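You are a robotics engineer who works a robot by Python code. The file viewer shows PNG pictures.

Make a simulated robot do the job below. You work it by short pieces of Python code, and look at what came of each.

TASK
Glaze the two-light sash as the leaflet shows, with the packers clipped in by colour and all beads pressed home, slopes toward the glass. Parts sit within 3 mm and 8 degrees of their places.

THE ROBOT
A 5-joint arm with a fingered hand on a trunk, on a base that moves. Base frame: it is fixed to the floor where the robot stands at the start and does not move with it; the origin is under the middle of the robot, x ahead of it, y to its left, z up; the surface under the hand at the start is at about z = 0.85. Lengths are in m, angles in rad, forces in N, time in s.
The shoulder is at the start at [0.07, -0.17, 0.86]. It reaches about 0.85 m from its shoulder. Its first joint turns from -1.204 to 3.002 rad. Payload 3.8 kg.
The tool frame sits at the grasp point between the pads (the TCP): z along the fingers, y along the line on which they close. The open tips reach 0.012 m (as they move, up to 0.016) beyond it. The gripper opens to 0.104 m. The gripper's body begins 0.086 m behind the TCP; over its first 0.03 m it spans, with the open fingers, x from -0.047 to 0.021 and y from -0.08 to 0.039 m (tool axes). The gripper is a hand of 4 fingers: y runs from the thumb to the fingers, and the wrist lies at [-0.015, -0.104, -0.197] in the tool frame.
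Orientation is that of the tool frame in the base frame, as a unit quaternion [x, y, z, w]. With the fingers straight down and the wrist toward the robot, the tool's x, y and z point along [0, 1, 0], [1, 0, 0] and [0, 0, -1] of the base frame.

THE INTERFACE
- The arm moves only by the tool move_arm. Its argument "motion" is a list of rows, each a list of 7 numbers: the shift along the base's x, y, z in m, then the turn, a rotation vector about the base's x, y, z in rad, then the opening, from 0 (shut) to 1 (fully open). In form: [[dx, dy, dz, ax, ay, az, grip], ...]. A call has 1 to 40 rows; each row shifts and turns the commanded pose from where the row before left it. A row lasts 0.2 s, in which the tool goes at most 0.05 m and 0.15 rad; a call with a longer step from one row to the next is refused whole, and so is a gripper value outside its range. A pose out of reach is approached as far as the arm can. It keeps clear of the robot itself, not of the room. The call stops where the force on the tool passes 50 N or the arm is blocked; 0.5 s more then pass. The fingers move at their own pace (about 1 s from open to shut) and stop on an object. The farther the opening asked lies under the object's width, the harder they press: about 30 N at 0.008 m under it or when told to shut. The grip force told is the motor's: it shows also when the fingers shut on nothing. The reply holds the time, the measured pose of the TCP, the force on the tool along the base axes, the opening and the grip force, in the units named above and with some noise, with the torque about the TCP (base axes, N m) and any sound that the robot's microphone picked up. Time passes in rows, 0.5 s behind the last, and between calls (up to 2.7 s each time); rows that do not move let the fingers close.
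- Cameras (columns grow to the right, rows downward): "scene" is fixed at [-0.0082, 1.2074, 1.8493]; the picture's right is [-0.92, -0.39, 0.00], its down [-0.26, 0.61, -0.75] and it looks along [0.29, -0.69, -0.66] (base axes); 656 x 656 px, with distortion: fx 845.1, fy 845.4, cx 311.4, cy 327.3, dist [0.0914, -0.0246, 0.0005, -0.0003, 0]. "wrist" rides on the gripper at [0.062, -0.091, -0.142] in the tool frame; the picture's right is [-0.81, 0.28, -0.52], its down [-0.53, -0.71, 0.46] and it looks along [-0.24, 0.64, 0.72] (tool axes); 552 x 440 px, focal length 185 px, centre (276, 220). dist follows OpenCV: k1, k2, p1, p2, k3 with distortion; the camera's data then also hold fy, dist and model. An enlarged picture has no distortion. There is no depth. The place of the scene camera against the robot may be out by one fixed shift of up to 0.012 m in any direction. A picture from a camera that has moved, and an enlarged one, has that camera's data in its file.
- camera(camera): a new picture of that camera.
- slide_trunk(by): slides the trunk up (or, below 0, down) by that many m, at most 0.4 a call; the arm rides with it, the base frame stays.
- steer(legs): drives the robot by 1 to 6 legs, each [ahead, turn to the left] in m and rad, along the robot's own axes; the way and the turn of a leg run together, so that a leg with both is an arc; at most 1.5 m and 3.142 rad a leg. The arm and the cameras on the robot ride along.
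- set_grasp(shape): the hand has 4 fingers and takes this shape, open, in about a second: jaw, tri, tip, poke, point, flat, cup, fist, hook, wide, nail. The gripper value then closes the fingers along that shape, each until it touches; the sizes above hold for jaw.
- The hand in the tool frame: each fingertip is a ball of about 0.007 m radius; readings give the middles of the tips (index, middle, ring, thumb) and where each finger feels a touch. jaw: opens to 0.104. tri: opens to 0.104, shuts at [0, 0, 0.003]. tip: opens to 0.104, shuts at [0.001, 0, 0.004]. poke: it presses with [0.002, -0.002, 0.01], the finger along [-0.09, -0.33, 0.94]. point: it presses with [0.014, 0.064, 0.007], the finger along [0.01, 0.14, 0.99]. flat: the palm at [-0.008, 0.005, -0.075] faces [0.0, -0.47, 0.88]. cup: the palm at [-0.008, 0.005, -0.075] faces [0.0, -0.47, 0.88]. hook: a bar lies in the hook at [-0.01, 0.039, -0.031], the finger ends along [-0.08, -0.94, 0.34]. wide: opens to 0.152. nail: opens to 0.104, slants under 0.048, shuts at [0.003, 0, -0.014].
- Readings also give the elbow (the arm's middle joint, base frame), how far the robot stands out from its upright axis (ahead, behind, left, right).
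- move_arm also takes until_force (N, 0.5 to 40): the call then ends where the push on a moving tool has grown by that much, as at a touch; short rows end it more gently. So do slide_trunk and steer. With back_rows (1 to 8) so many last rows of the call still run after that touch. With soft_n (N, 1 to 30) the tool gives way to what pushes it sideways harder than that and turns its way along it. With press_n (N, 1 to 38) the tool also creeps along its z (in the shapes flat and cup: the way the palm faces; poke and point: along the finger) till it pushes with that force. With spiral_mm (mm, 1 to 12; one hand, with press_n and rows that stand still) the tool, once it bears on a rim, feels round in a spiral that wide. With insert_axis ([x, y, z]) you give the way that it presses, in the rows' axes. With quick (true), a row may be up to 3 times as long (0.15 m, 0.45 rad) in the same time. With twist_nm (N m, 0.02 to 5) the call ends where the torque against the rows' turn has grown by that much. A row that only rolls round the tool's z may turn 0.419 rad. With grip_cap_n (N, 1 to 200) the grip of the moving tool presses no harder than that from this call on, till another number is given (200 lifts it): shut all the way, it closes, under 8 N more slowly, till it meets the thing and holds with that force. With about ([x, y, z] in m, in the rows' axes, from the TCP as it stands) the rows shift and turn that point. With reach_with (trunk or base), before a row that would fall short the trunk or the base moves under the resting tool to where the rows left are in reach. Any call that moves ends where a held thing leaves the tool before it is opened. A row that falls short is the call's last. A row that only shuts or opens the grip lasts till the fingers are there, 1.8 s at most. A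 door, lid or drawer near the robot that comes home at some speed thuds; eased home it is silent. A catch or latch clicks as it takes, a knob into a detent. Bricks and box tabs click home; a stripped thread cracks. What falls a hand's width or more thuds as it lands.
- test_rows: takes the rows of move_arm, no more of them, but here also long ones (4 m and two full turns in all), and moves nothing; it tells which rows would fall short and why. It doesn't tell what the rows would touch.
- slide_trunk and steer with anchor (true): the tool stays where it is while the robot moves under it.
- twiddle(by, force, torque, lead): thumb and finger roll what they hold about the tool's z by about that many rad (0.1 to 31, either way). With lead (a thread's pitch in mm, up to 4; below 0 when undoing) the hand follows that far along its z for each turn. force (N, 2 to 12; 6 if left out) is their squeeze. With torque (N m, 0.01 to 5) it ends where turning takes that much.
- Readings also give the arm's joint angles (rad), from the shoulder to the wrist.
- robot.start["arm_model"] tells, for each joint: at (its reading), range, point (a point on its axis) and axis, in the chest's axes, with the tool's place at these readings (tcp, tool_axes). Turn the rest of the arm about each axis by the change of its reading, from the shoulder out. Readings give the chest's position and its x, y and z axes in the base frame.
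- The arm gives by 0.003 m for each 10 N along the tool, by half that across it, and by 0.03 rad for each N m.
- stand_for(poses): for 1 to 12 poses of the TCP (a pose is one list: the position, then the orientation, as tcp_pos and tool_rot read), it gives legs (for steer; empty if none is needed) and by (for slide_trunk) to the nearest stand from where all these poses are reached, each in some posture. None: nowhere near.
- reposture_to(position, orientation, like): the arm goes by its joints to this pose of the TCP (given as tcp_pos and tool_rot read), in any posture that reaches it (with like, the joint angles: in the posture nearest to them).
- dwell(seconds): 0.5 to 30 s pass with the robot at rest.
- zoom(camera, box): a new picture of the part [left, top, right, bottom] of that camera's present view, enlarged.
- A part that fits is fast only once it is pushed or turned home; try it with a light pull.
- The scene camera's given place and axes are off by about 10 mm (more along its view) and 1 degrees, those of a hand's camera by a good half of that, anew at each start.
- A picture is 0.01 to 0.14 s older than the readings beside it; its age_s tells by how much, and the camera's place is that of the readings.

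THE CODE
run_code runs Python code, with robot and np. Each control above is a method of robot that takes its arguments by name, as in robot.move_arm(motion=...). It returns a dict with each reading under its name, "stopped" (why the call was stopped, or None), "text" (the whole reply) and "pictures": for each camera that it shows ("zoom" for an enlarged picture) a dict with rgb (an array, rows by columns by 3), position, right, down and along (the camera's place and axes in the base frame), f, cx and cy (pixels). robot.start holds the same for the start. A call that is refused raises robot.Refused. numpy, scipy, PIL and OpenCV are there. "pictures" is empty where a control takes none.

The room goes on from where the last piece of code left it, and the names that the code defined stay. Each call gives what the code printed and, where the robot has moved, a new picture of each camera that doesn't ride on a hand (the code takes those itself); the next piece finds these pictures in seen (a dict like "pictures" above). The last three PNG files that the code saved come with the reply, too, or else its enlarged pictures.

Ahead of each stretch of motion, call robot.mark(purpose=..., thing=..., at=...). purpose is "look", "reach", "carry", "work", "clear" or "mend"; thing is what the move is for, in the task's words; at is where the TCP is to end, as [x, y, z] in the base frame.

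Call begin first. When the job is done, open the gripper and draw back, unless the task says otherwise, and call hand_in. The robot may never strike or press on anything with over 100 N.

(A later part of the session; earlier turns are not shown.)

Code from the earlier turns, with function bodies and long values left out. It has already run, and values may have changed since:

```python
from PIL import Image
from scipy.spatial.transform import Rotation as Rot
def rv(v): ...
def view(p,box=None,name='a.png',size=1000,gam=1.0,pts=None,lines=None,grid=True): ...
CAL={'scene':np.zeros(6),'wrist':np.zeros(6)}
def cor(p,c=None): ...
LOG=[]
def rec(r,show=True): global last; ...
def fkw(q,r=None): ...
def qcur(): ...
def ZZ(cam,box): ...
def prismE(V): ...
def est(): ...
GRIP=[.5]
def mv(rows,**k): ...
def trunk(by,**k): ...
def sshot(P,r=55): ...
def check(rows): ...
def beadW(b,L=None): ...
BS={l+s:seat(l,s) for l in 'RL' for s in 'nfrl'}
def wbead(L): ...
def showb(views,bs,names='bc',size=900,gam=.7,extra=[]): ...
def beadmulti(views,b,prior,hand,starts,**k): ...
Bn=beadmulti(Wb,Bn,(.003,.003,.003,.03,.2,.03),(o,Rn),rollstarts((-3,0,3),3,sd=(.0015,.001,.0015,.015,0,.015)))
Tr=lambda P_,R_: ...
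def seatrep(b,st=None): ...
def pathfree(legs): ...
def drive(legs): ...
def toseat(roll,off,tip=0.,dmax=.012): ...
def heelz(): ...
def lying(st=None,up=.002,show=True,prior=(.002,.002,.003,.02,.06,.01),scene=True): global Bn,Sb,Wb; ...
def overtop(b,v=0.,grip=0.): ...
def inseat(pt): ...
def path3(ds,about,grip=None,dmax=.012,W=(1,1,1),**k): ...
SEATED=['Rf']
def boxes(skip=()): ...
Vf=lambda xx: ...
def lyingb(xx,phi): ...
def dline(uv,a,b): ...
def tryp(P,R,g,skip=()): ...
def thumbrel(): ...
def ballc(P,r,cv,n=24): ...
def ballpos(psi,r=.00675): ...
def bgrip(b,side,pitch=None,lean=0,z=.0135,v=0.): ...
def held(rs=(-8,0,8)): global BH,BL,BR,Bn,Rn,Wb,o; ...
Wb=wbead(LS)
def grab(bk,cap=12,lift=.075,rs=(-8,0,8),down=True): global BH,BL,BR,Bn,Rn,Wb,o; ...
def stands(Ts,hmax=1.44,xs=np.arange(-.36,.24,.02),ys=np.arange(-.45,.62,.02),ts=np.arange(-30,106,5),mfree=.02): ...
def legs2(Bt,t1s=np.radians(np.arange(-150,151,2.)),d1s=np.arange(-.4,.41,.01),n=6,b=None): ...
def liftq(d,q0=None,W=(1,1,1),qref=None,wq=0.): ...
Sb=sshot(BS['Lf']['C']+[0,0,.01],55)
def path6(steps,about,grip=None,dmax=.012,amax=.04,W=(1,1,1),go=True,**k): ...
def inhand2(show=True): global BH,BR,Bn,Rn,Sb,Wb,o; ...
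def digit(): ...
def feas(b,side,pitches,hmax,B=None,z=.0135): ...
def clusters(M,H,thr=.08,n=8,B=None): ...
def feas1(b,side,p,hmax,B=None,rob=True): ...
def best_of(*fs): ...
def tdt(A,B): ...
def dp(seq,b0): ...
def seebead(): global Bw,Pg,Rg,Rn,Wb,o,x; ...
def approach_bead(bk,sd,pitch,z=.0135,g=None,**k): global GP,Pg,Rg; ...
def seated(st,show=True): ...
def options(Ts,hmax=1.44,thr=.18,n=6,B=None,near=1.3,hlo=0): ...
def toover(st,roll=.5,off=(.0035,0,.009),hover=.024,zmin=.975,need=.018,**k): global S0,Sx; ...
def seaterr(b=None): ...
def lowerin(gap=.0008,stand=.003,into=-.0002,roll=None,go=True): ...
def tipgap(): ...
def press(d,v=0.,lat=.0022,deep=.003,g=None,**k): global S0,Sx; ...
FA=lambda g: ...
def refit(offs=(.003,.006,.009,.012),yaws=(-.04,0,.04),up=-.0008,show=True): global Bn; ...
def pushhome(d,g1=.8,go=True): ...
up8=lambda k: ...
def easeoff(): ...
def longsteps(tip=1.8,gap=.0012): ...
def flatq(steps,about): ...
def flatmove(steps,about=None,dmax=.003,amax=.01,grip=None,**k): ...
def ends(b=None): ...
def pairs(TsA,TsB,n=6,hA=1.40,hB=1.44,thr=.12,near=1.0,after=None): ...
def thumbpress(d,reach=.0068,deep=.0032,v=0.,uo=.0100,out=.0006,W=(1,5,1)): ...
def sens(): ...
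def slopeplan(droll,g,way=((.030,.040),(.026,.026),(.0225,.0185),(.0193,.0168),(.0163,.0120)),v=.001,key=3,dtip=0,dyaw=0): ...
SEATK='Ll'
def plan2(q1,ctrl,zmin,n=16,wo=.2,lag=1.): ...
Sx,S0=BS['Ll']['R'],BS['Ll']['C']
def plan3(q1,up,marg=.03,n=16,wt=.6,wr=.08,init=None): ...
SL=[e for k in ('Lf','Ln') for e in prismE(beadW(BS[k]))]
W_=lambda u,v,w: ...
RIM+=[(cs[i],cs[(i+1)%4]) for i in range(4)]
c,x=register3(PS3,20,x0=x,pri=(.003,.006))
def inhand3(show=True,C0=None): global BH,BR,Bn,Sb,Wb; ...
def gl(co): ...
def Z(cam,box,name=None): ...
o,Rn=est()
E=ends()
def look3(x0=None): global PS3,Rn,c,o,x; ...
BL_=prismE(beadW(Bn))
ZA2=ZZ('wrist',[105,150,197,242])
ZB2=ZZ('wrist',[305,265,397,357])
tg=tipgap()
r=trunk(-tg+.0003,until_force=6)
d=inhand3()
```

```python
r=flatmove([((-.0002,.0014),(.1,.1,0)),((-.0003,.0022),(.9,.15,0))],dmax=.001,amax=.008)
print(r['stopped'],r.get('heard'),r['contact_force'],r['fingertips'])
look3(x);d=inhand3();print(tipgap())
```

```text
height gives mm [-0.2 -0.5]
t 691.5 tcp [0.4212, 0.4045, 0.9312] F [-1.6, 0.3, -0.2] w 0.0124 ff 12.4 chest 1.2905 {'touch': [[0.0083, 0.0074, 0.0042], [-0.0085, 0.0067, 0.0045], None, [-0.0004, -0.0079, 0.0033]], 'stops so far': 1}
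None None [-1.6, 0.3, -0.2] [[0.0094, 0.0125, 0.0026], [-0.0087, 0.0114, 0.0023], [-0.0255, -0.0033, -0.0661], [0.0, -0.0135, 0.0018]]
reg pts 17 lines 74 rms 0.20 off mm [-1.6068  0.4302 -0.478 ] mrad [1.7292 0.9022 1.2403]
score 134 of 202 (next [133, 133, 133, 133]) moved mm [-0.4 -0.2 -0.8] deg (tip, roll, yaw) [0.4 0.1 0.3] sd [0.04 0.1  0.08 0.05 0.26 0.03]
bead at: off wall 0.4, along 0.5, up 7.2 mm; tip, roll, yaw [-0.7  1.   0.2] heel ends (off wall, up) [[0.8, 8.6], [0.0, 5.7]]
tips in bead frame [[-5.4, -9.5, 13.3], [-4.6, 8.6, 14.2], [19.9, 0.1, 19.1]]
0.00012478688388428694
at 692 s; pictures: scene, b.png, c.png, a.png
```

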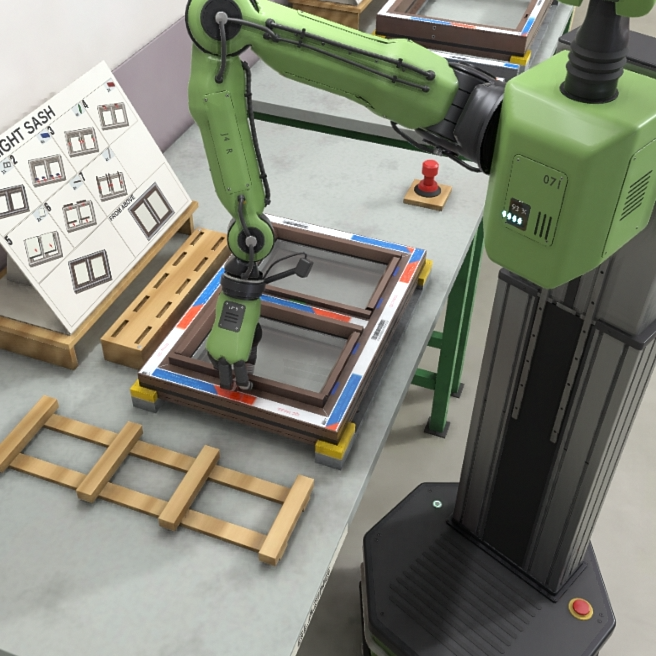

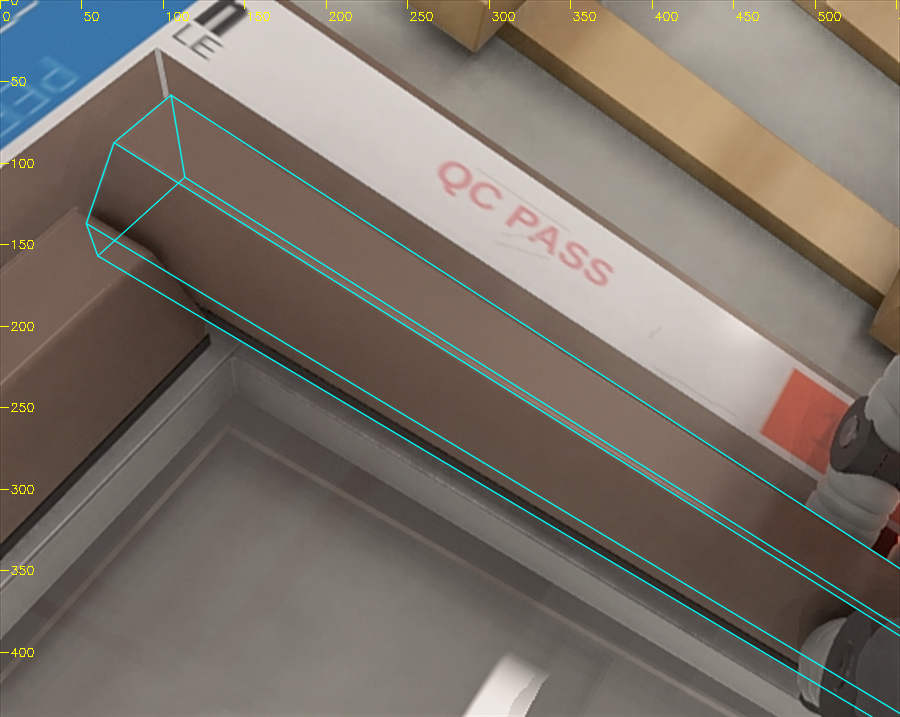

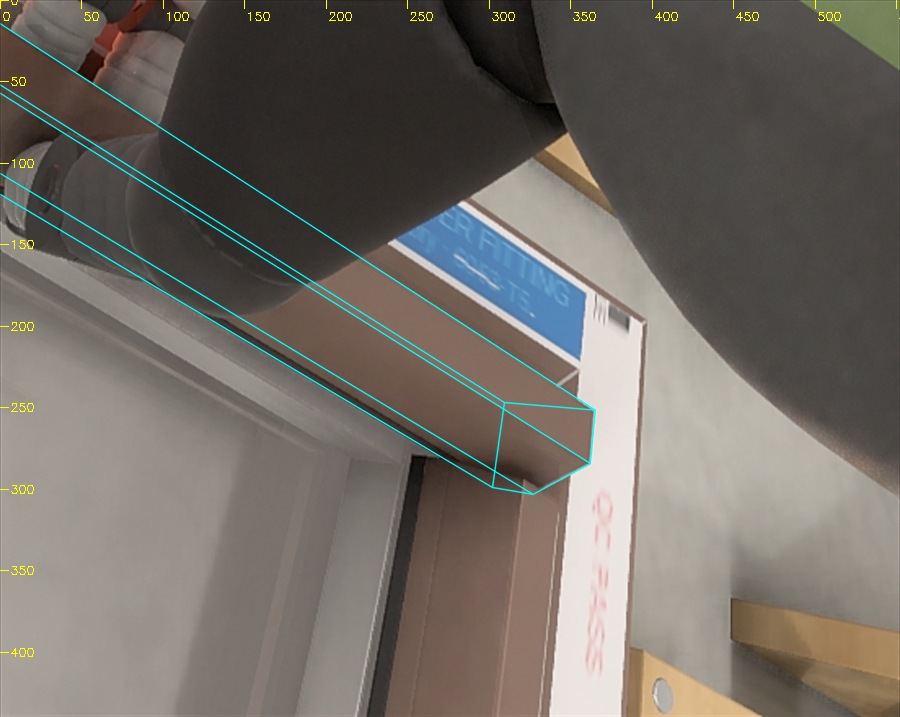

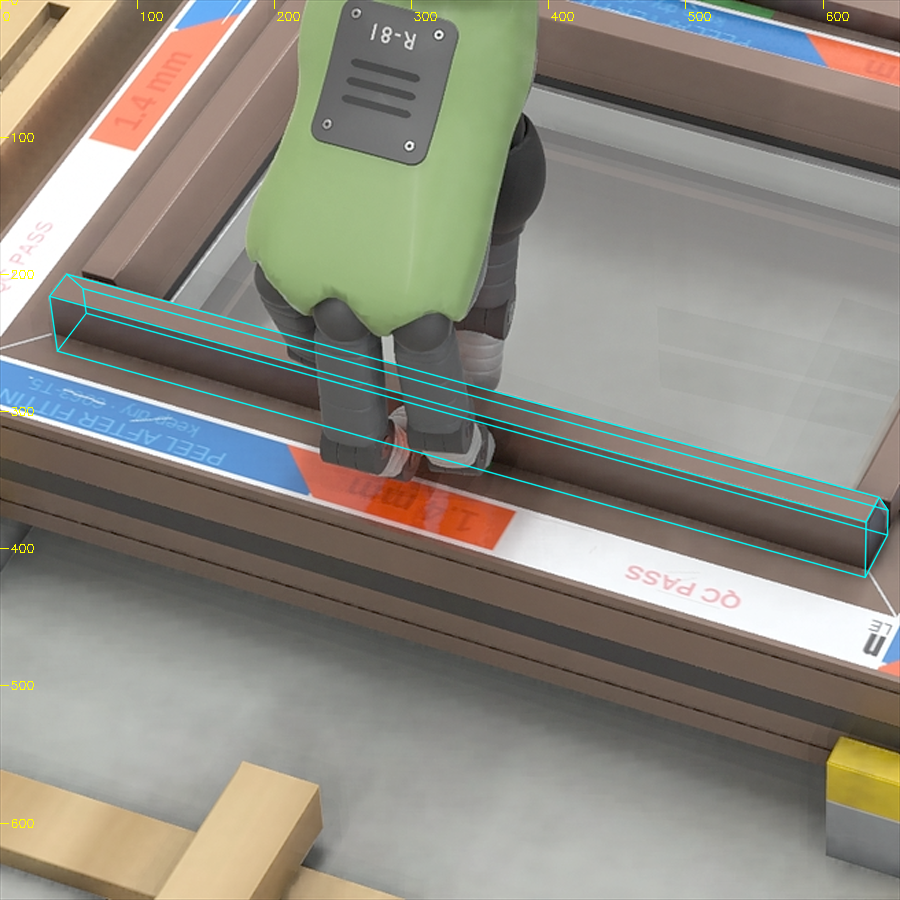

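```python
r=mv([[0,0,0,0,0,0,.18]]);print(r['stopped'],r.get('heard'),r['fingertips'],r.get('touch'));GRIP[0]=.18
def lying3(up=-.0005,show=True):
    global Wb,Bn,Sb
    look3(x);s=BS[SEATK];Wb=wbead(s['L']);b={'C':s['C']+s['R']@[.0005,0,up],'R':s['R'],'L':s['L']};Sb=sshot(s['C']+[0,0,.01],85)
    rng=np.random.default_rng(2);starts=[np.array([0,0,dz,0,0,0])+rng.normal(size=6)*[.0007,.0007,0,.005,.02,.005]*(i>0) for dz in (-.001,.001,.003,.005) for i in range(2)]
    Bn=beadmulti(Wb+[Sb],b,(.002,.002,.003,.02,.06,.01),(o,Rn),starts,Rs=(10,6,4,2.5));d=seatrep(Bn)
    if show: showb(Wb,[Bn]);showb([Sb],[Bn],'a')
    return d
d=lying3()
f=np.array(last['fingertips']);print([np.round(inseat(f[i])*1e3,1).tolist() for i in (0,1,3)],'pitch',np.degrees(np.arcsin(Rn[2,1])),np.round(np.degrees(qcur())))
```

```text
t 692.3 tcp [0.4222, 0.4057, 0.9312] F [-0.6, 0.2, 1.7] w 0.017 ff 0.1 chest 1.2906 {'mean force': [-0.7, 0.02, 0.13], 'touch': [[0.0047, 0.0146, 0.0107], None, None, None], 'stops so far': 1}
None None [[0.0087, 0.0139, 0.0024], [-0.0086, 0.0143, 0.0035], [-0.0255, -0.0033, -0.0661], [0.0003, -0.016, 0.0034]] [[0.0047, 0.0146, 0.0107], None, None, None]
reg pts 18 lines 76 rms 0.13 off mm [-1.6454  0.3226 -0.4311] mrad [2.3358 1.0652 1.4024]
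score 129 of 208 (next [128, 128, 128, 127]) moved mm [-0.   0.3 -0.1] deg (tip, roll, yaw) [-0.  -1.7  0. ] sd [0.05 0.12 0.08 0.05 0.29 0.03]
bead at: off wall 0.9, along 0.3, up -0.8 mm; tip, roll, yaw [-0.  -1.7  0. ] heel ends (off wall, up) [[1.0, -0.8], [0.8, -0.9]]
[[-6.4, -7.6, 20.9], [-6.9, 9.7, 19.9], [23.1, 1.3, 24.9]] pitch -9.460137865798725 [-54. 133. 127. -22. 112.]
at 692 s; pictures: scene, b.png, c.png, a.png
```

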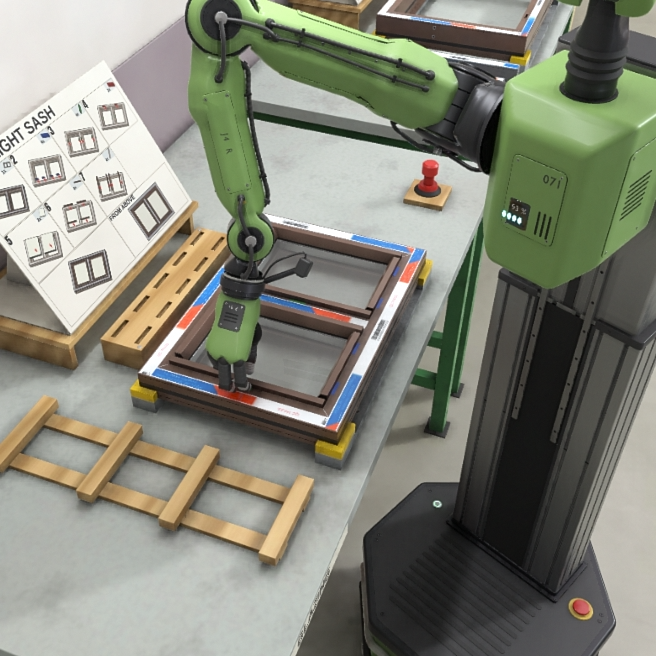

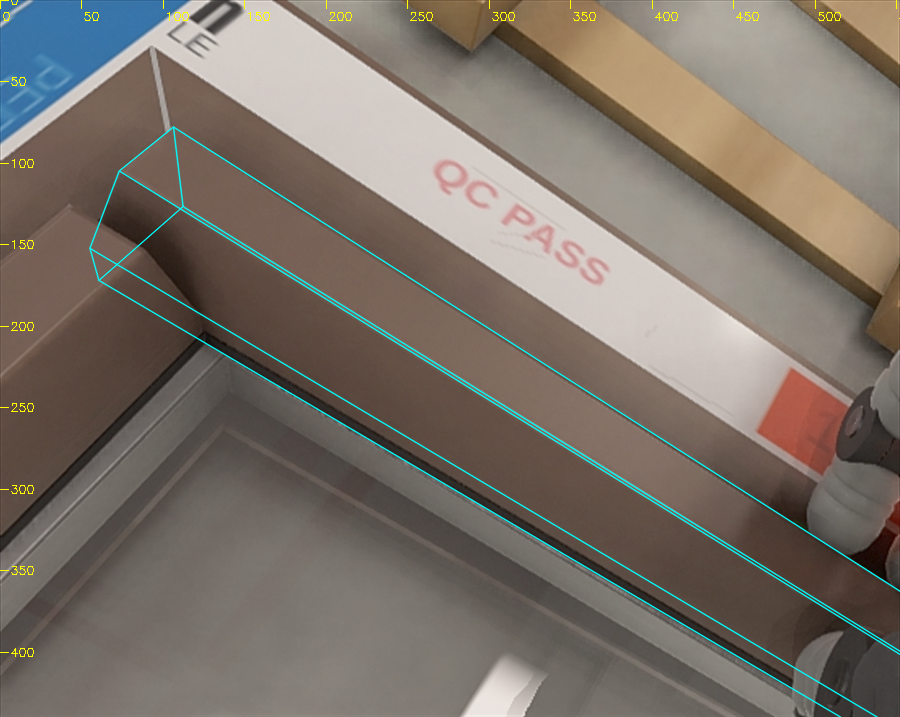

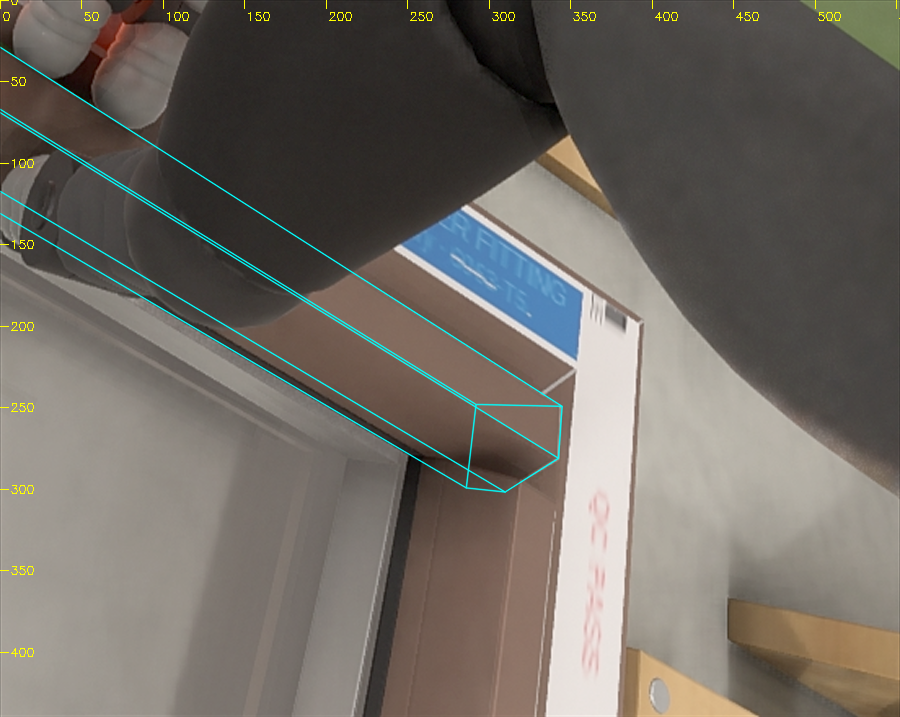

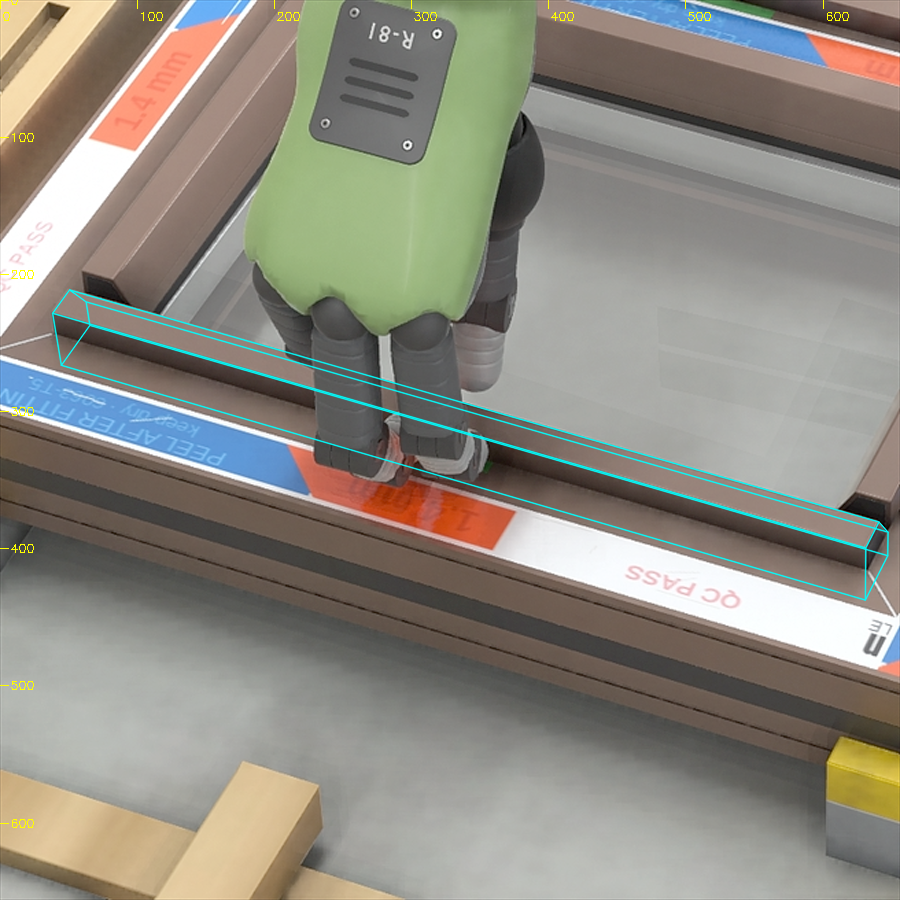

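```python
a=np.array([0,-.0072-.0525*GRIP[0],.003]);a=np.array(last['fingertips'][3]);p=inseat(a);u=d[0]+.0100;top=-.0008+.022+.0068
WP=[[p[0]-.001,p[1],max(p[2]+.002,top+.001)],[(p[0]+u)/2,p[1]/2,top+.004],[u,0,top+.003],[u,0,top],[u+.0006,0,top-.0032]]
f=np.array(last['fingertips']);o_,R_=est();pm,Rm=fkw(qcur())
for W in ((1,5,1),(1,10,1),(1,2,1)):
    qs=path6([(Sx@(np.array(w)-p),None) for w in WP],a,W=W,go=False)
    for q in qs:
        pp,rr=fkw(q);pp=pp+o_-pm;r2=rr@Rm.T@R_
        print(W,[np.round(Sx.T@(pp+r2@f[i]-S0)*1e3,1).tolist() for i in (0,1,3)],np.round(Sx.T@np.degrees(Rot.from_matrix(rr@Rm.T).as_rotvec()),1))
```

```text
turn given up (tip, roll, yaw) [ 3.5 -0.5 -4. ]
(1, 5, 1) [[-7.0, -9.2, 25.4], [-8.4, 8.1, 24.1], [22.1, 1.3, 29.0]] [-1.2  0.5  3. ]
(1, 5, 1) [[-12.3, -9.1, 28.2], [-13.3, 8.1, 27.0], [17.0, 0.6, 32.0]] [-1.   0.2  1.7]
(1, 5, 1) [[-18.9, -7.8, 26.7], [-18.8, 9.5, 26.1], [10.9, 0.0, 31.0]] [ 1.4 -0.2 -1.8]
(1, 5, 1) [[-19.0, -7.1, 23.4], [-18.6, 10.3, 23.2], [10.9, 0.0, 28.0]] [ 2.5 -0.4 -3.1]
(1, 5, 1) [[-18.5, -6.5, 20.1], [-17.8, 10.9, 20.2], [11.5, 0.0, 24.8]] [ 3.5 -0.5 -4. ]
turn given up (tip, roll, yaw) [ 4.  -0.2 -4.8]
(1, 10, 1) [[-6.8, -9.6, 25.4], [-8.4, 7.6, 23.7], [22.1, 1.3, 29.0]] [-2.4  0.1  3.7]
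(1, 10, 1) [[-12.2, -9.4, 28.2], [-13.3, 7.9, 26.9], [17.0, 0.6, 32.0]] [-1.4  0.1  2.1]
(1, 10, 1) [[-18.9, -7.6, 26.7], [-18.8, 9.8, 26.3], [10.9, 0.0, 31.0]] [ 1.6 -0.1 -2.2]
(1, 10, 1) [[-19.1, -6.7, 23.5], [-18.5, 10.6, 23.5], [10.9, 0.0, 28.0]] [ 2.9 -0.1 -3.7]
(1, 10, 1) [[-18.6, -6.0, 20.2], [-17.7, 11.3, 20.5], [11.5, 0.0, 24.8]] [ 4.  -0.2 -4.8]
turn given up (tip, roll, yaw) [ 1.9 -1.6 -2. ]
(1, 2, 1) [[-7.3, -8.1, 25.5], [-8.1, 9.2, 24.6], [22.1, 1.3, 29.0]] [-0.1  1.   0.9]
(1, 2, 1) [[-12.5, -8.6, 28.3], [-13.2, 8.7, 27.3], [17.0, 0.6, 32.0]] [-0.3  0.6  0.6]
(1, 2, 1) [[-18.7, -8.3, 26.5], [-18.9, 9.0, 25.8], [10.9, 0.0, 31.0]] [ 0.7 -0.7 -0.8]
(1, 2, 1) [[-18.7, -8.0, 23.2], [-18.8, 9.4, 22.6], [10.9, 0.0, 28.0]] [ 1.3 -1.2 -1.5]
(1, 2, 1) [[-18.2, -7.6, 19.7], [-18.0, 9.7, 19.3], [11.5, 0.0, 24.8]] [ 1.9 -1.6 -2. ]
at 692 s; pictures: none, as the robot has not moved
```

```python
r=thumbpress(d);print(r['contact_force'],r.get('touch'),r.get('heard'))
f=np.array(last['fingertips']);print([np.round(inseat(f[i])*1e3,1).tolist() for i in (0,1,3)])
d2=lying3(0.)
```

```text
thumb at [23.7  1.6 25.4]
turn given up (tip, roll, yaw) [ 3.8 -0.6 -4.3]
t 694.2 tcp [0.4197, 0.4193, 0.9329] F [0.3, 1.5, 9.6] w 0.0193 ff 0.1 chest 1.2908 {'touch': [[0.0129, 0.0143, 0.0117], None, None, [0.0004, -0.0165, 0.0093]], 'stops so far': 1}
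None heard None thumb at [11.8  0.7 26. ]
[0.3, 1.5, 9.6] [[0.0129, 0.0143, 0.0117], None, None, [0.0004, -0.0165, 0.0093]] None
[[-22.3, -7.2, 19.8], [-22.4, 11.0, 19.4], [11.8, 0.7, 26.0]]
reg pts 18 lines 73 rms 0.12 off mm [-2.2577  0.3254  0.2467] mrad [ 1.9554 -0.1364  1.5976]
score 129 of 197 (next [128, 127, 127, 102]) moved mm [-0.5  0.3 -0.7] deg (tip, roll, yaw) [-0.  -3.3  0.1] sd [0.04 0.11 0.08 0.05 0.25 0.03]
bead at: off wall 0.9, along 0.2, up -1.2 mm; tip, roll, yaw [-0.  -3.3  0.1] heel ends (off wall, up) [[1.0, -1.1], [0.7, -1.2]]
at 694 s; pictures: scene, b.png, c.png, a.png
```

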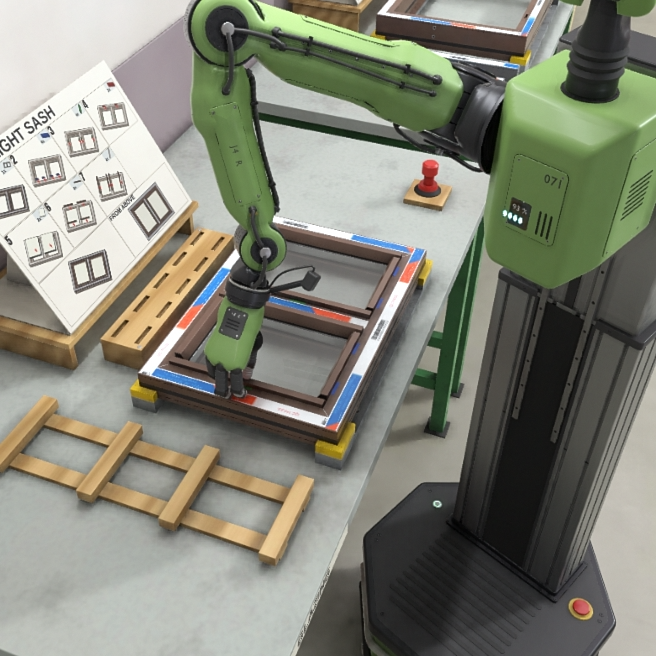

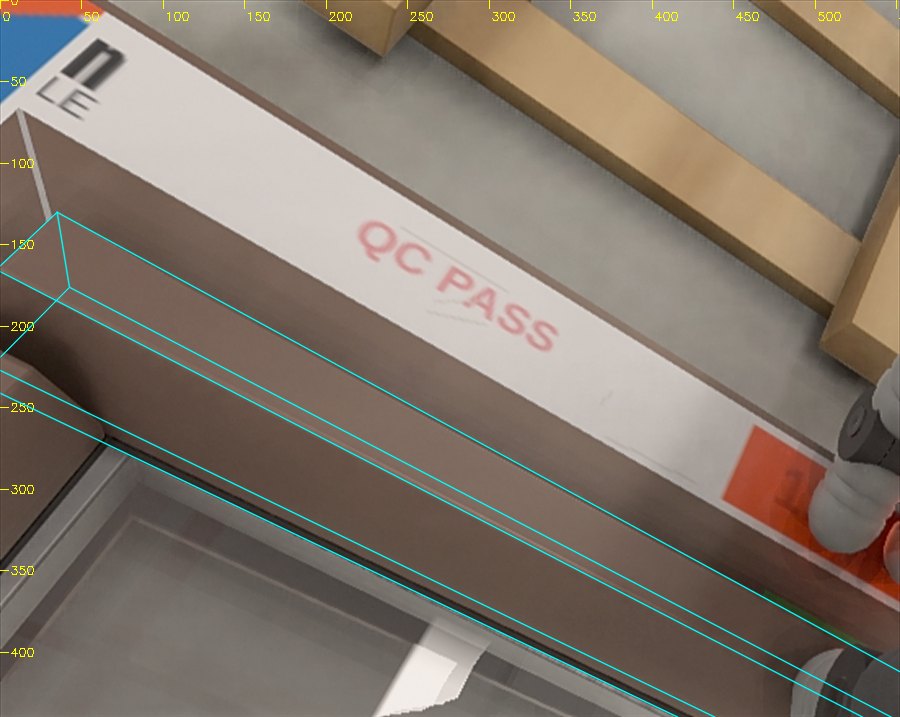

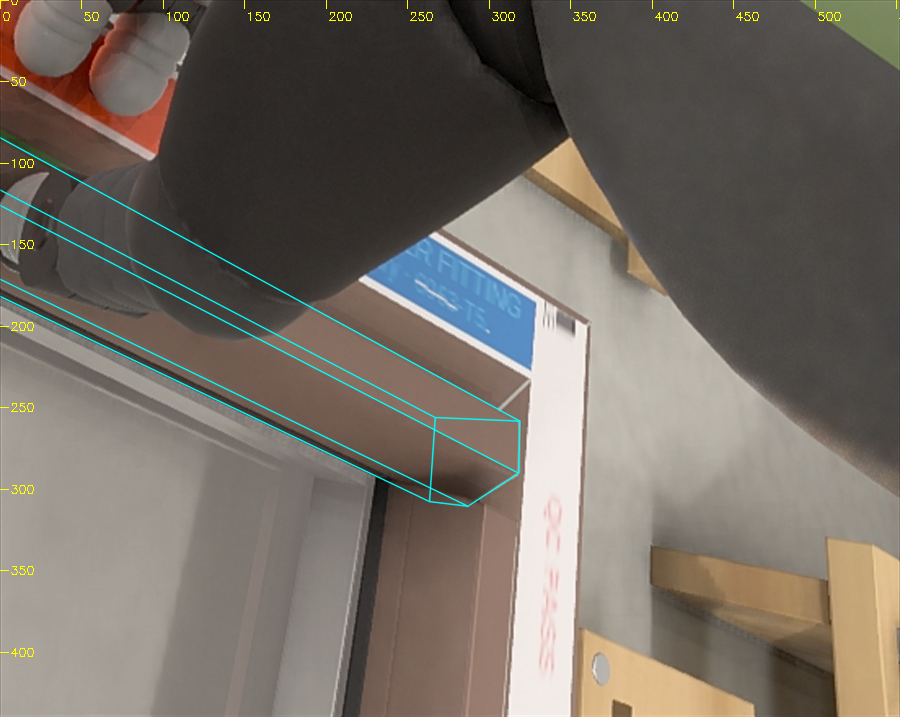

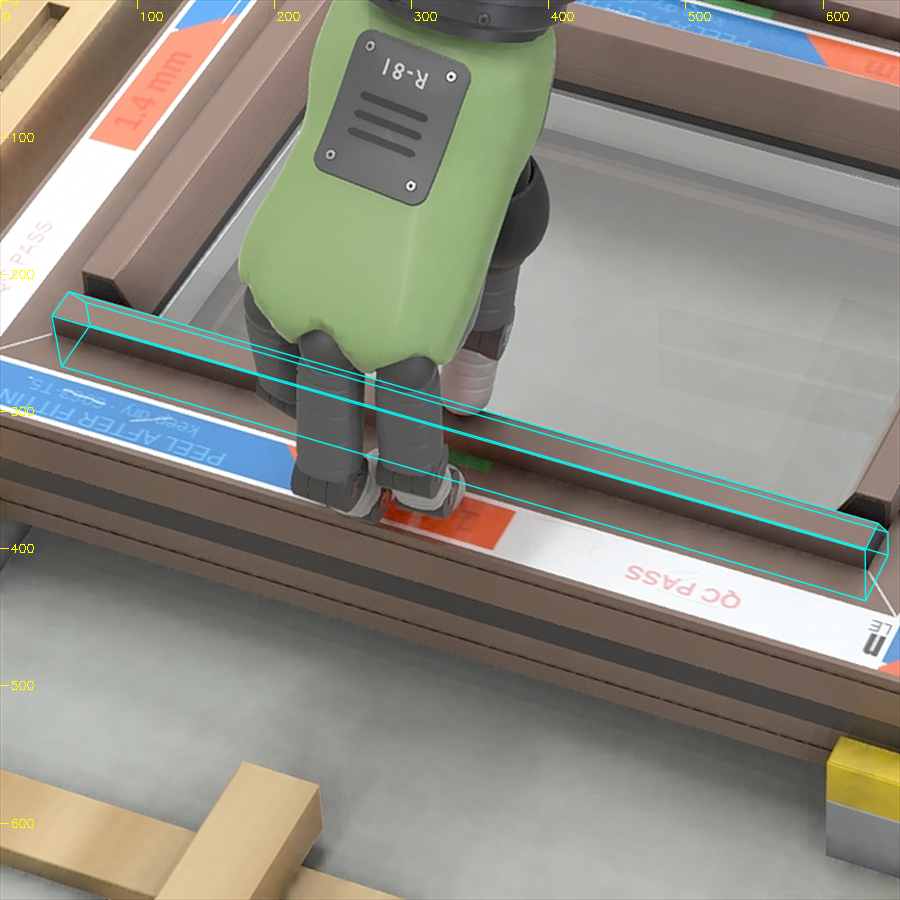

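```python
print(last['text'][:700])
Fv=np.array(last['contact_force']);Tq=np.array(last['torque']);print('tool axes F',np.round(Rn.T@Fv,2),'T',np.round(Rn.T@Tq,3),'seat F',np.round(Sx.T@Fv,2))
a=np.array(last['fingertips'][3]);print('sens about thumb',np.round(flatq([((.001,0),(0,0,0)),((0,.001),(0,0,0)),((0,0),(1,0,0)),((0,0),(0,1,0)),((0,0),(0,0,1))],a)[1]*1e3,2))
print('pitch',np.degrees(np.arcsin(Rn[2,1])),'tip',np.degrees(np.arcsin(Rn[2,0])))
print(np.round((beadW(BS['Ll'])[:5]-S0)@Sx*1e3,1) if np.ndim(beadW(BS['Ll']))==2 else np.round((np.array(beadW(BS['Ll']))[0]-S0)@Sx*1e3,1))
print(type(LOG),len(LOG),type(LOG[-1]))
for r_ in LOG:
    if isinstance(r_,dict) and r_.get('heard'): print(r_.get('time_s'),r_['heard'],r_['contact_force'],r_['tcp_pos'])
```

```text
time_s: 694.2
tcp_pos: [0.4197, 0.4193, 0.9329]
tool_rot: [0.025, 0.995, -0.087, 0.04]
contact_force: [0.3, 1.5, 9.6]
torque: [0.02, 0.05, -0.01]
gripper_width: 0.0193
finger_force: 0.1
shape: tri
fingertips: [[0.0089, 0.0156, 0.003], [-0.0092, 0.017, 0.0046], [-0.0246, -0.0069, -0.0557], [-0.0015, -0.0185, 0.0034]]
touch: [[0.0129, 0.0143, 0.0117], -, -, [0.0004, -0.0165, 0.0093]]
joint angles: [-0.99, 2.484, 0.0, 2.229, 0.0, -0.52, 2.145]
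elbow: [0.486, 0.279, 1.4125]
joints allow a turn about the tool's z of: [0.0, 0.0]
trunk travel left (down, up): [-0.743, 0.197]
robot x, y, heading: [0.0168, 0.1387, 1.18]
stands out: [0.472, 0.272, 0.309, 0.453]
chest position: [0.0205, 0.1379, 1.2908]
tool axes F [-1.03 -0.15 -9.67] T [-0.017  0.052  0.003] seat F [-1.5   0.32  9.6 ]
sens about thumb [-0.49 -0.44 -1.25  4.59  1.64]
pitch -9.846035566799843 tip -4.745735738979992
[[  -0.  -128.6    0. ]
 [  18.  -128.6    0. ]
 [  18.  -128.6   10. ]
 [  10.5 -128.5   22. ]
 [  -0.  -128.6   22. ]]
<class 'list'> 346 <class 'dict'>
42.0 snap [0.9, -0.1, 2.8] [0.3038, 0.1442, 0.8984]
43.1 pop [0.8, -0.7, 0.4] [0.3032, 0.1455, 0.9002]
47.9 snap [2.5, -1.4, 4.6] [0.303, 0.1452, 0.8974]
72.3 snap [2.2, -2.3, 3.4] [0.3039, 0.0492, 0.8995]
97.8 snap [0.8, -1.5, 3.8] [0.3031, 0.2676, 0.8986]
120.3 snap [-1.7, 0.4, 3.3] [0.2997, 0.3631, 0.8988]
143.4 snap [2.8, 0.4, 3.5] [0.4234, 0.1845, 0.8988]
171.1 snap [0.2, -0.6, 2.1] [0.4261, 0.0118, 0.8982]
195.3 snap [1.6, 0.2, 2.4] [0.4207, 0.404, 0.8989]
217.1 snap [1.9, 0.1, 3.4] [0.4236, 0.2311, 0.8978]
243.4 snap [1.8, 1.6, 3.5] [0.5433, 0.3197, 0.8984]
260.7 snap [0.1, -2.4, 3.3] [0.5461, 0.1017, 0.899]
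442.7 snap [1.1, -1.1, 2.4] [0.5496, 0.0995, 0.9387]
490.0 snap [-0.1, -0.5, 3.5] [0.5587, 0.3202, 0.9336]
521.4 snap [4.2, 0.3, 4.8] [0.2674, 0.096, 0.9137]
556.8 snap [2.5, 0.6, 3.1] [0.2637, 0.3127, 0.9161]
587.0 snap [-0.4, 0.6, 4.9] [0.4251, 0.0319, 0.9371]
588.1 pop [1.0, 0.1, -0.3] [0.4259, 0.0319, 0.9767]
617.1 snap [-0.2, -0.1, 8.5] [0.4242, 0.1995, 0.9333]
628.4 snap [-1.0, 2.5, 5.3] [0.4271, -0.0203, 0.9215]
659.7 snap [0.6, 4.3, 5.5] [0.4231, 0.1995, 0.9247]
at 694 s; pictures: none, as the robot has not moved
```

```python
robot.mark(purpose='work',thing='long bead',at=[float(t) for t in est()[0]+Sx@[.0009,0,-.0018]])
r=path6([(Sx@np.array([.0009,0,-.0018]),None)],np.array(last['fingertips'][3]),dmax=.001,W=(1,1,1));print(r['stopped'],r.get('heard'),r['contact_force'],r['torque'],r.get('touch'))
f=np.array(last['fingertips']);print([np.round(inseat(f[i])*1e3,1).tolist() for i in (0,1,3)])
d2=lying3(0.,show=False)
```

```text
turn given up (tip, roll, yaw) [ 0.1 -0.2 -0.1]
t 695.3 tcp [0.4193, 0.4194, 0.9331] F [2.1, 0.4, 20.8] w 0.0174 ff 0.0 chest 1.2905 {'touch': [[0.0136, 0.0146, 0.0116], None, None, [-0.0003, -0.0172, 0.0092]], 'heard': 'snap', 'stops so far': 1}
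None snap [2.1, 0.4, 20.8] [0.03, 0.1, -0.01] [[0.0136, 0.0146, 0.0116], None, None, [-0.0003, -0.0172, 0.0092]]
[[-21.5, -7.4, 21.4], [-23.4, 10.1, 21.4], [10.8, -0.3, 27.9]]
reg pts 19 lines 72 rms 0.16 off mm [-2.3767 -0.6389 -0.7597] mrad [1.1385 1.7518 2.4688]
score 127 of 197 (next [127, 126, 126, 126]) moved mm [-0.5 -0.1 -0.3] deg (tip, roll, yaw) [ 0.  -1.8  0.1] sd [0.04 0.11 0.09 0.06 0.25 0.03]
bead at: off wall 0.4, along -0.1, up -0.5 mm; tip, roll, yaw [ 0.  -1.8  0.1] heel ends (off wall, up) [[0.6, -0.5], [0.3, -0.5]]
at 695 s; pictures: scene, 2394_zoom.png, 2395_zoom.png, 2396_zoom.png
```

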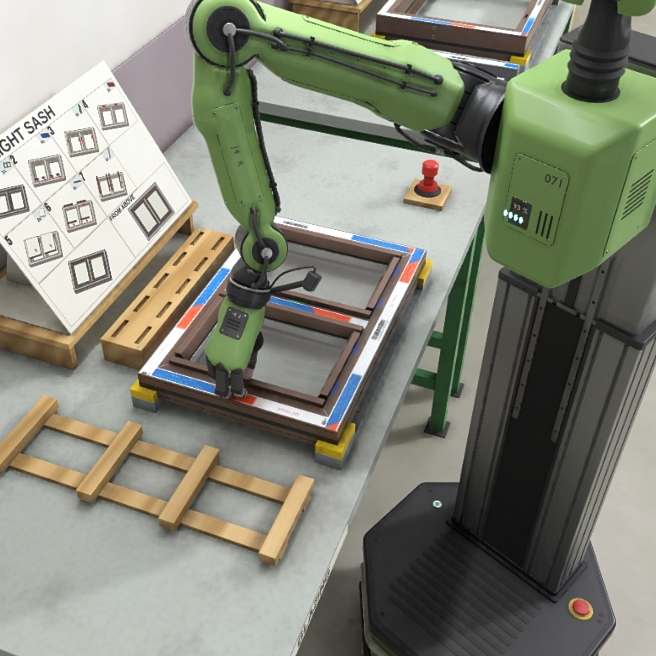

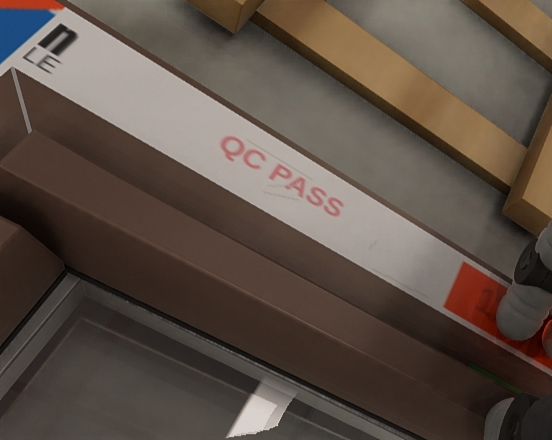

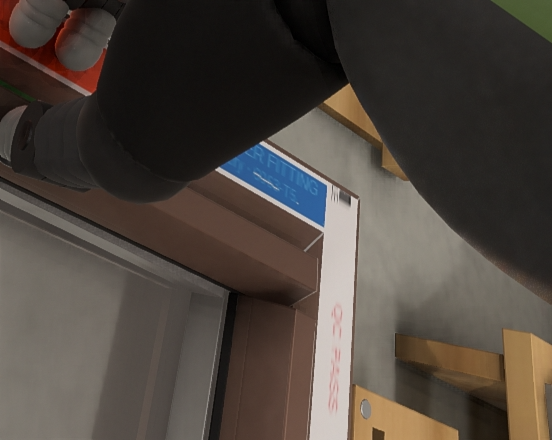

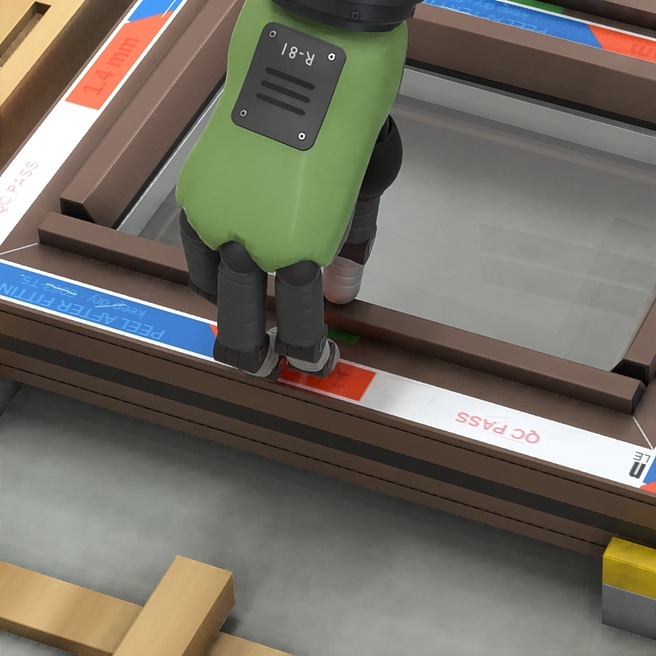

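```python
SEATED.append('Ll')
a=np.array(last['fingertips'][3])
robot.mark(purpose='clear',thing='long bead',at=[float(t) for t in est()[0]+Sx@[-.012,0,.19]])
qs=path6([(Sx@np.array([0,0,.004]),None),(Sx@np.array([0,0,.010]),None),(Sx@np.array([-.004,0,.022]),rv(Sx@np.radians([-2,4,2]))),(Sx@np.array([-.012,0,.05]),rv(Sx@np.radians([-4.5,10,4.5])))],a,go=False)
print(np.round(np.degrees(qs)))
T=[fkw(qcur())];rows=[];Qs=[qcur()]+qs
for qa,qb,n in zip(Qs[:-1],Qs[1:],(2,2,2,4)):
    for u in np.linspace(0,1,n+1)[1:]:
        t=fkw(qa+(qb-qa)*u);rows.append([*map(float,t[0]-T[-1][0]),*map(float,Rot.from_matrix(t[1]@T[-1][1].T).as_rotvec()),.18]);T.append(t)
for i,g_ in enumerate((.3,.48,.66,.84,1.)): rows[5+i][6]=g_
check(rows);r=mv(rows);print(r['stopped'],r.get('heard'),r.get('touch'))
if not r.get('heard'):
    r=trunk(.14);print(r['stopped'],r.get('heard'))
for k in SEATED: print(k,end=' ');seated(k,False)
```

```text
turn given up (tip, roll, yaw) [ 1.6  2.4 -0.1]
[[-56. 142. 128. -30. 122.]
 [-54. 140. 129. -30. 120.]
 [-51. 136. 129. -27. 117.]
 [-44. 124. 132. -26. 105.]]
t 697.9 tcp [0.4189, 0.4286, 0.9834] F [0.7, 0.9, 0.1] w 0.0966 ff 0.1 chest 1.2922 {'stops so far': 1}
None None None
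t 699.9 tcp [0.4193, 0.4273, 1.1234] F [0.4, -0.8, -0.4] w 0.0965 ff 0.1 chest 1.4320 {'stops so far': 1}
None None
Rf score 75 of 142 (next []) moved mm [-0.1 -0.2 -0.1] deg (tip, roll, yaw) [ 0.4 -0.   0. ] sd [0.36 0.72 0.6  0.13 0.52 0.09]
bead at: off wall -0.1, along -0.1, up -0.1 mm; tip, roll, yaw [ 0.4 -0.   0. ] heel ends (off wall, up) [[-0.1, -0.7], [-0.2, 0.5]]
Lf score 59 of 143 (next []) moved mm [0.1 0.6 0.3] deg (tip, roll, yaw) [-0.6 -0.6  0.3] sd [0.4  0.65 0.67 0.24 0.5  0.15]
bead at: off wall 0.2, along 0.4, up 0.2 mm; tip, roll, yaw [-0.6 -0.6  0.3] heel ends (off wall, up) [[0.6, 1.0], [-0.1, -0.6]]
Rn score 93 of 143 (next []) moved mm [ 0.5  0.2 -0.1] deg (tip, roll, yaw) [-0.4  0.7 -0.1] sd [0.21 0.76 0.63 0.15 0.26 0.07]
bead at: off wall 0.4, along 0.1, up -0.0 mm; tip, roll, yaw [-0.4  0.7 -0.1] heel ends (off wall, up) [[0.2, 0.6], [0.5, -0.6]]
Ln score 75 of 142 (next []) moved mm [ 0.3 -0.6  0.3] deg (tip, roll, yaw) [0.4 0.8 0.2] sd [0.23 0.68 0.7  0.15 0.27 0.07]
bead at: off wall 0.1, along -0.6, up 0.5 mm; tip, roll, yaw [0.4 0.8 0.2] heel ends (off wall, up) [[0.3, -0.0], [-0.1, 0.9]]
Rr score 84 of 143 (next []) moved mm [ 0.1 -0.4  0.1] deg (tip, roll, yaw) [-0.   2.6 -0. ] sd [0.75 0.32 0.58 0.22 0.89 0.27]
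bead at: off wall -0.5, along -0.4, up 0.5 mm; tip, roll, yaw [-0.   2.6 -0. ] heel ends (off wall, up) [[-0.5, 0.5], [-0.5, 0.5]]
Rl score 73 of 113 (next []) moved mm [0.1 0.7 0.4] deg (tip, roll, yaw) [ 0.1 -0.3  0.1] sd [0.71 0.34 0.63 0.25 0.68 0.28]
bead at: off wall 0.2, along 0.7, up 0.4 mm; tip, roll, yaw [ 0.1 -0.3  0.1] heel ends (off wall, up) [[0.4, 0.2], [-0.1, 0.5]]
Lr score 99 of 143 (next []) moved mm [ 0.3 -0.6  0. ] deg (tip, roll, yaw) [-0.4  1.6  0.4] sd [0.68 0.34 0.63 0.24 0.64 0.26]
bead at: off wall -0.1, along -0.8, up 0.3 mm; tip, roll, yaw [-0.4  1.6  0.4] heel ends (off wall, up) [[0.8, 1.1], [-1.0, -0.6]]
Ll score 73 of 113 (next []) moved mm [ 0.3 -0.   0.5] deg (tip, roll, yaw) [ 0.2 -0.4  0.2] sd [0.63 0.38 0.69 0.23 0.67 0.2 ]
bead at: off wall 0.4, along 0.0, up 0.4 mm; tip, roll, yaw [ 0.2 -0.4  0.2] heel ends (off wall, up) [[0.8, -0.1], [-0.1, 0.9]]
at 702 s; pictures: scene, 2407_zoom.png, 2408_zoom.png, 2409_zoom.png
```

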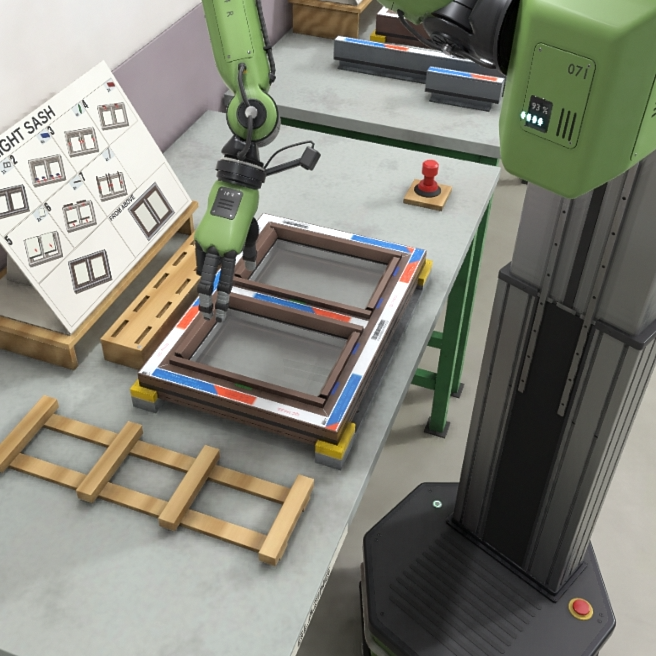

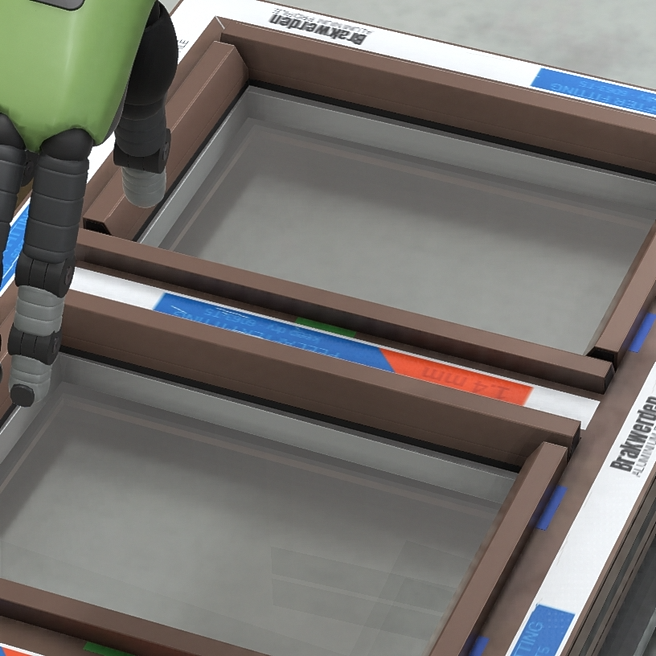

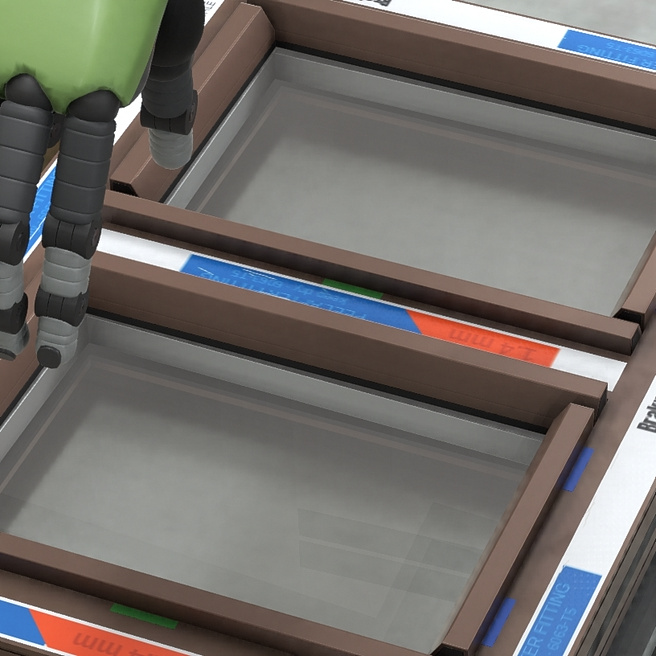

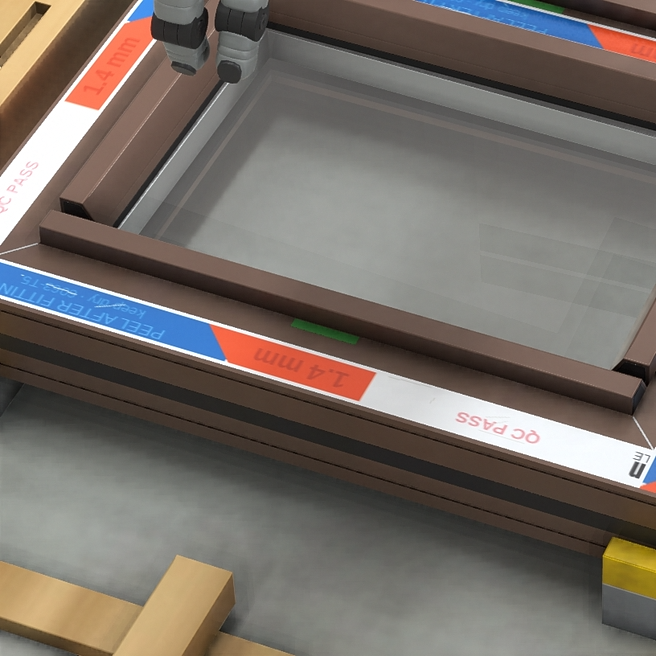

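```python
print([(r_.get('time_s'),r_['heard']) for r_ in LOG if r_.get('heard') and r_['time_s']>600])
Image.fromarray(Z('scene',[0,55,200,335])['rgb']).resize((1000,1000),Image.LANCZOS).save('a.png')
Image.fromarray(Z('scene',[125,150,445,470])['rgb']).resize((1000,1000),Image.LANCZOS).save('b.png')
s0=robot.start['pictures']['scene']['rgb'];s1=robot.camera(camera='scene')['pictures']['scene']['rgb'];Image.fromarray(np.hstack([s0,s1])).save('c.png')
print(last['tcp_pos'],last['gripper_width'])
```

```text
[(617.1, 'snap'), (628.4, 'snap'), (659.7, 'snap'), (695.3, 'snap')]
[0.4193, 0.4273, 1.1234] 0.0965
at 705 s; pictures: a.png, b.png, c.png
```

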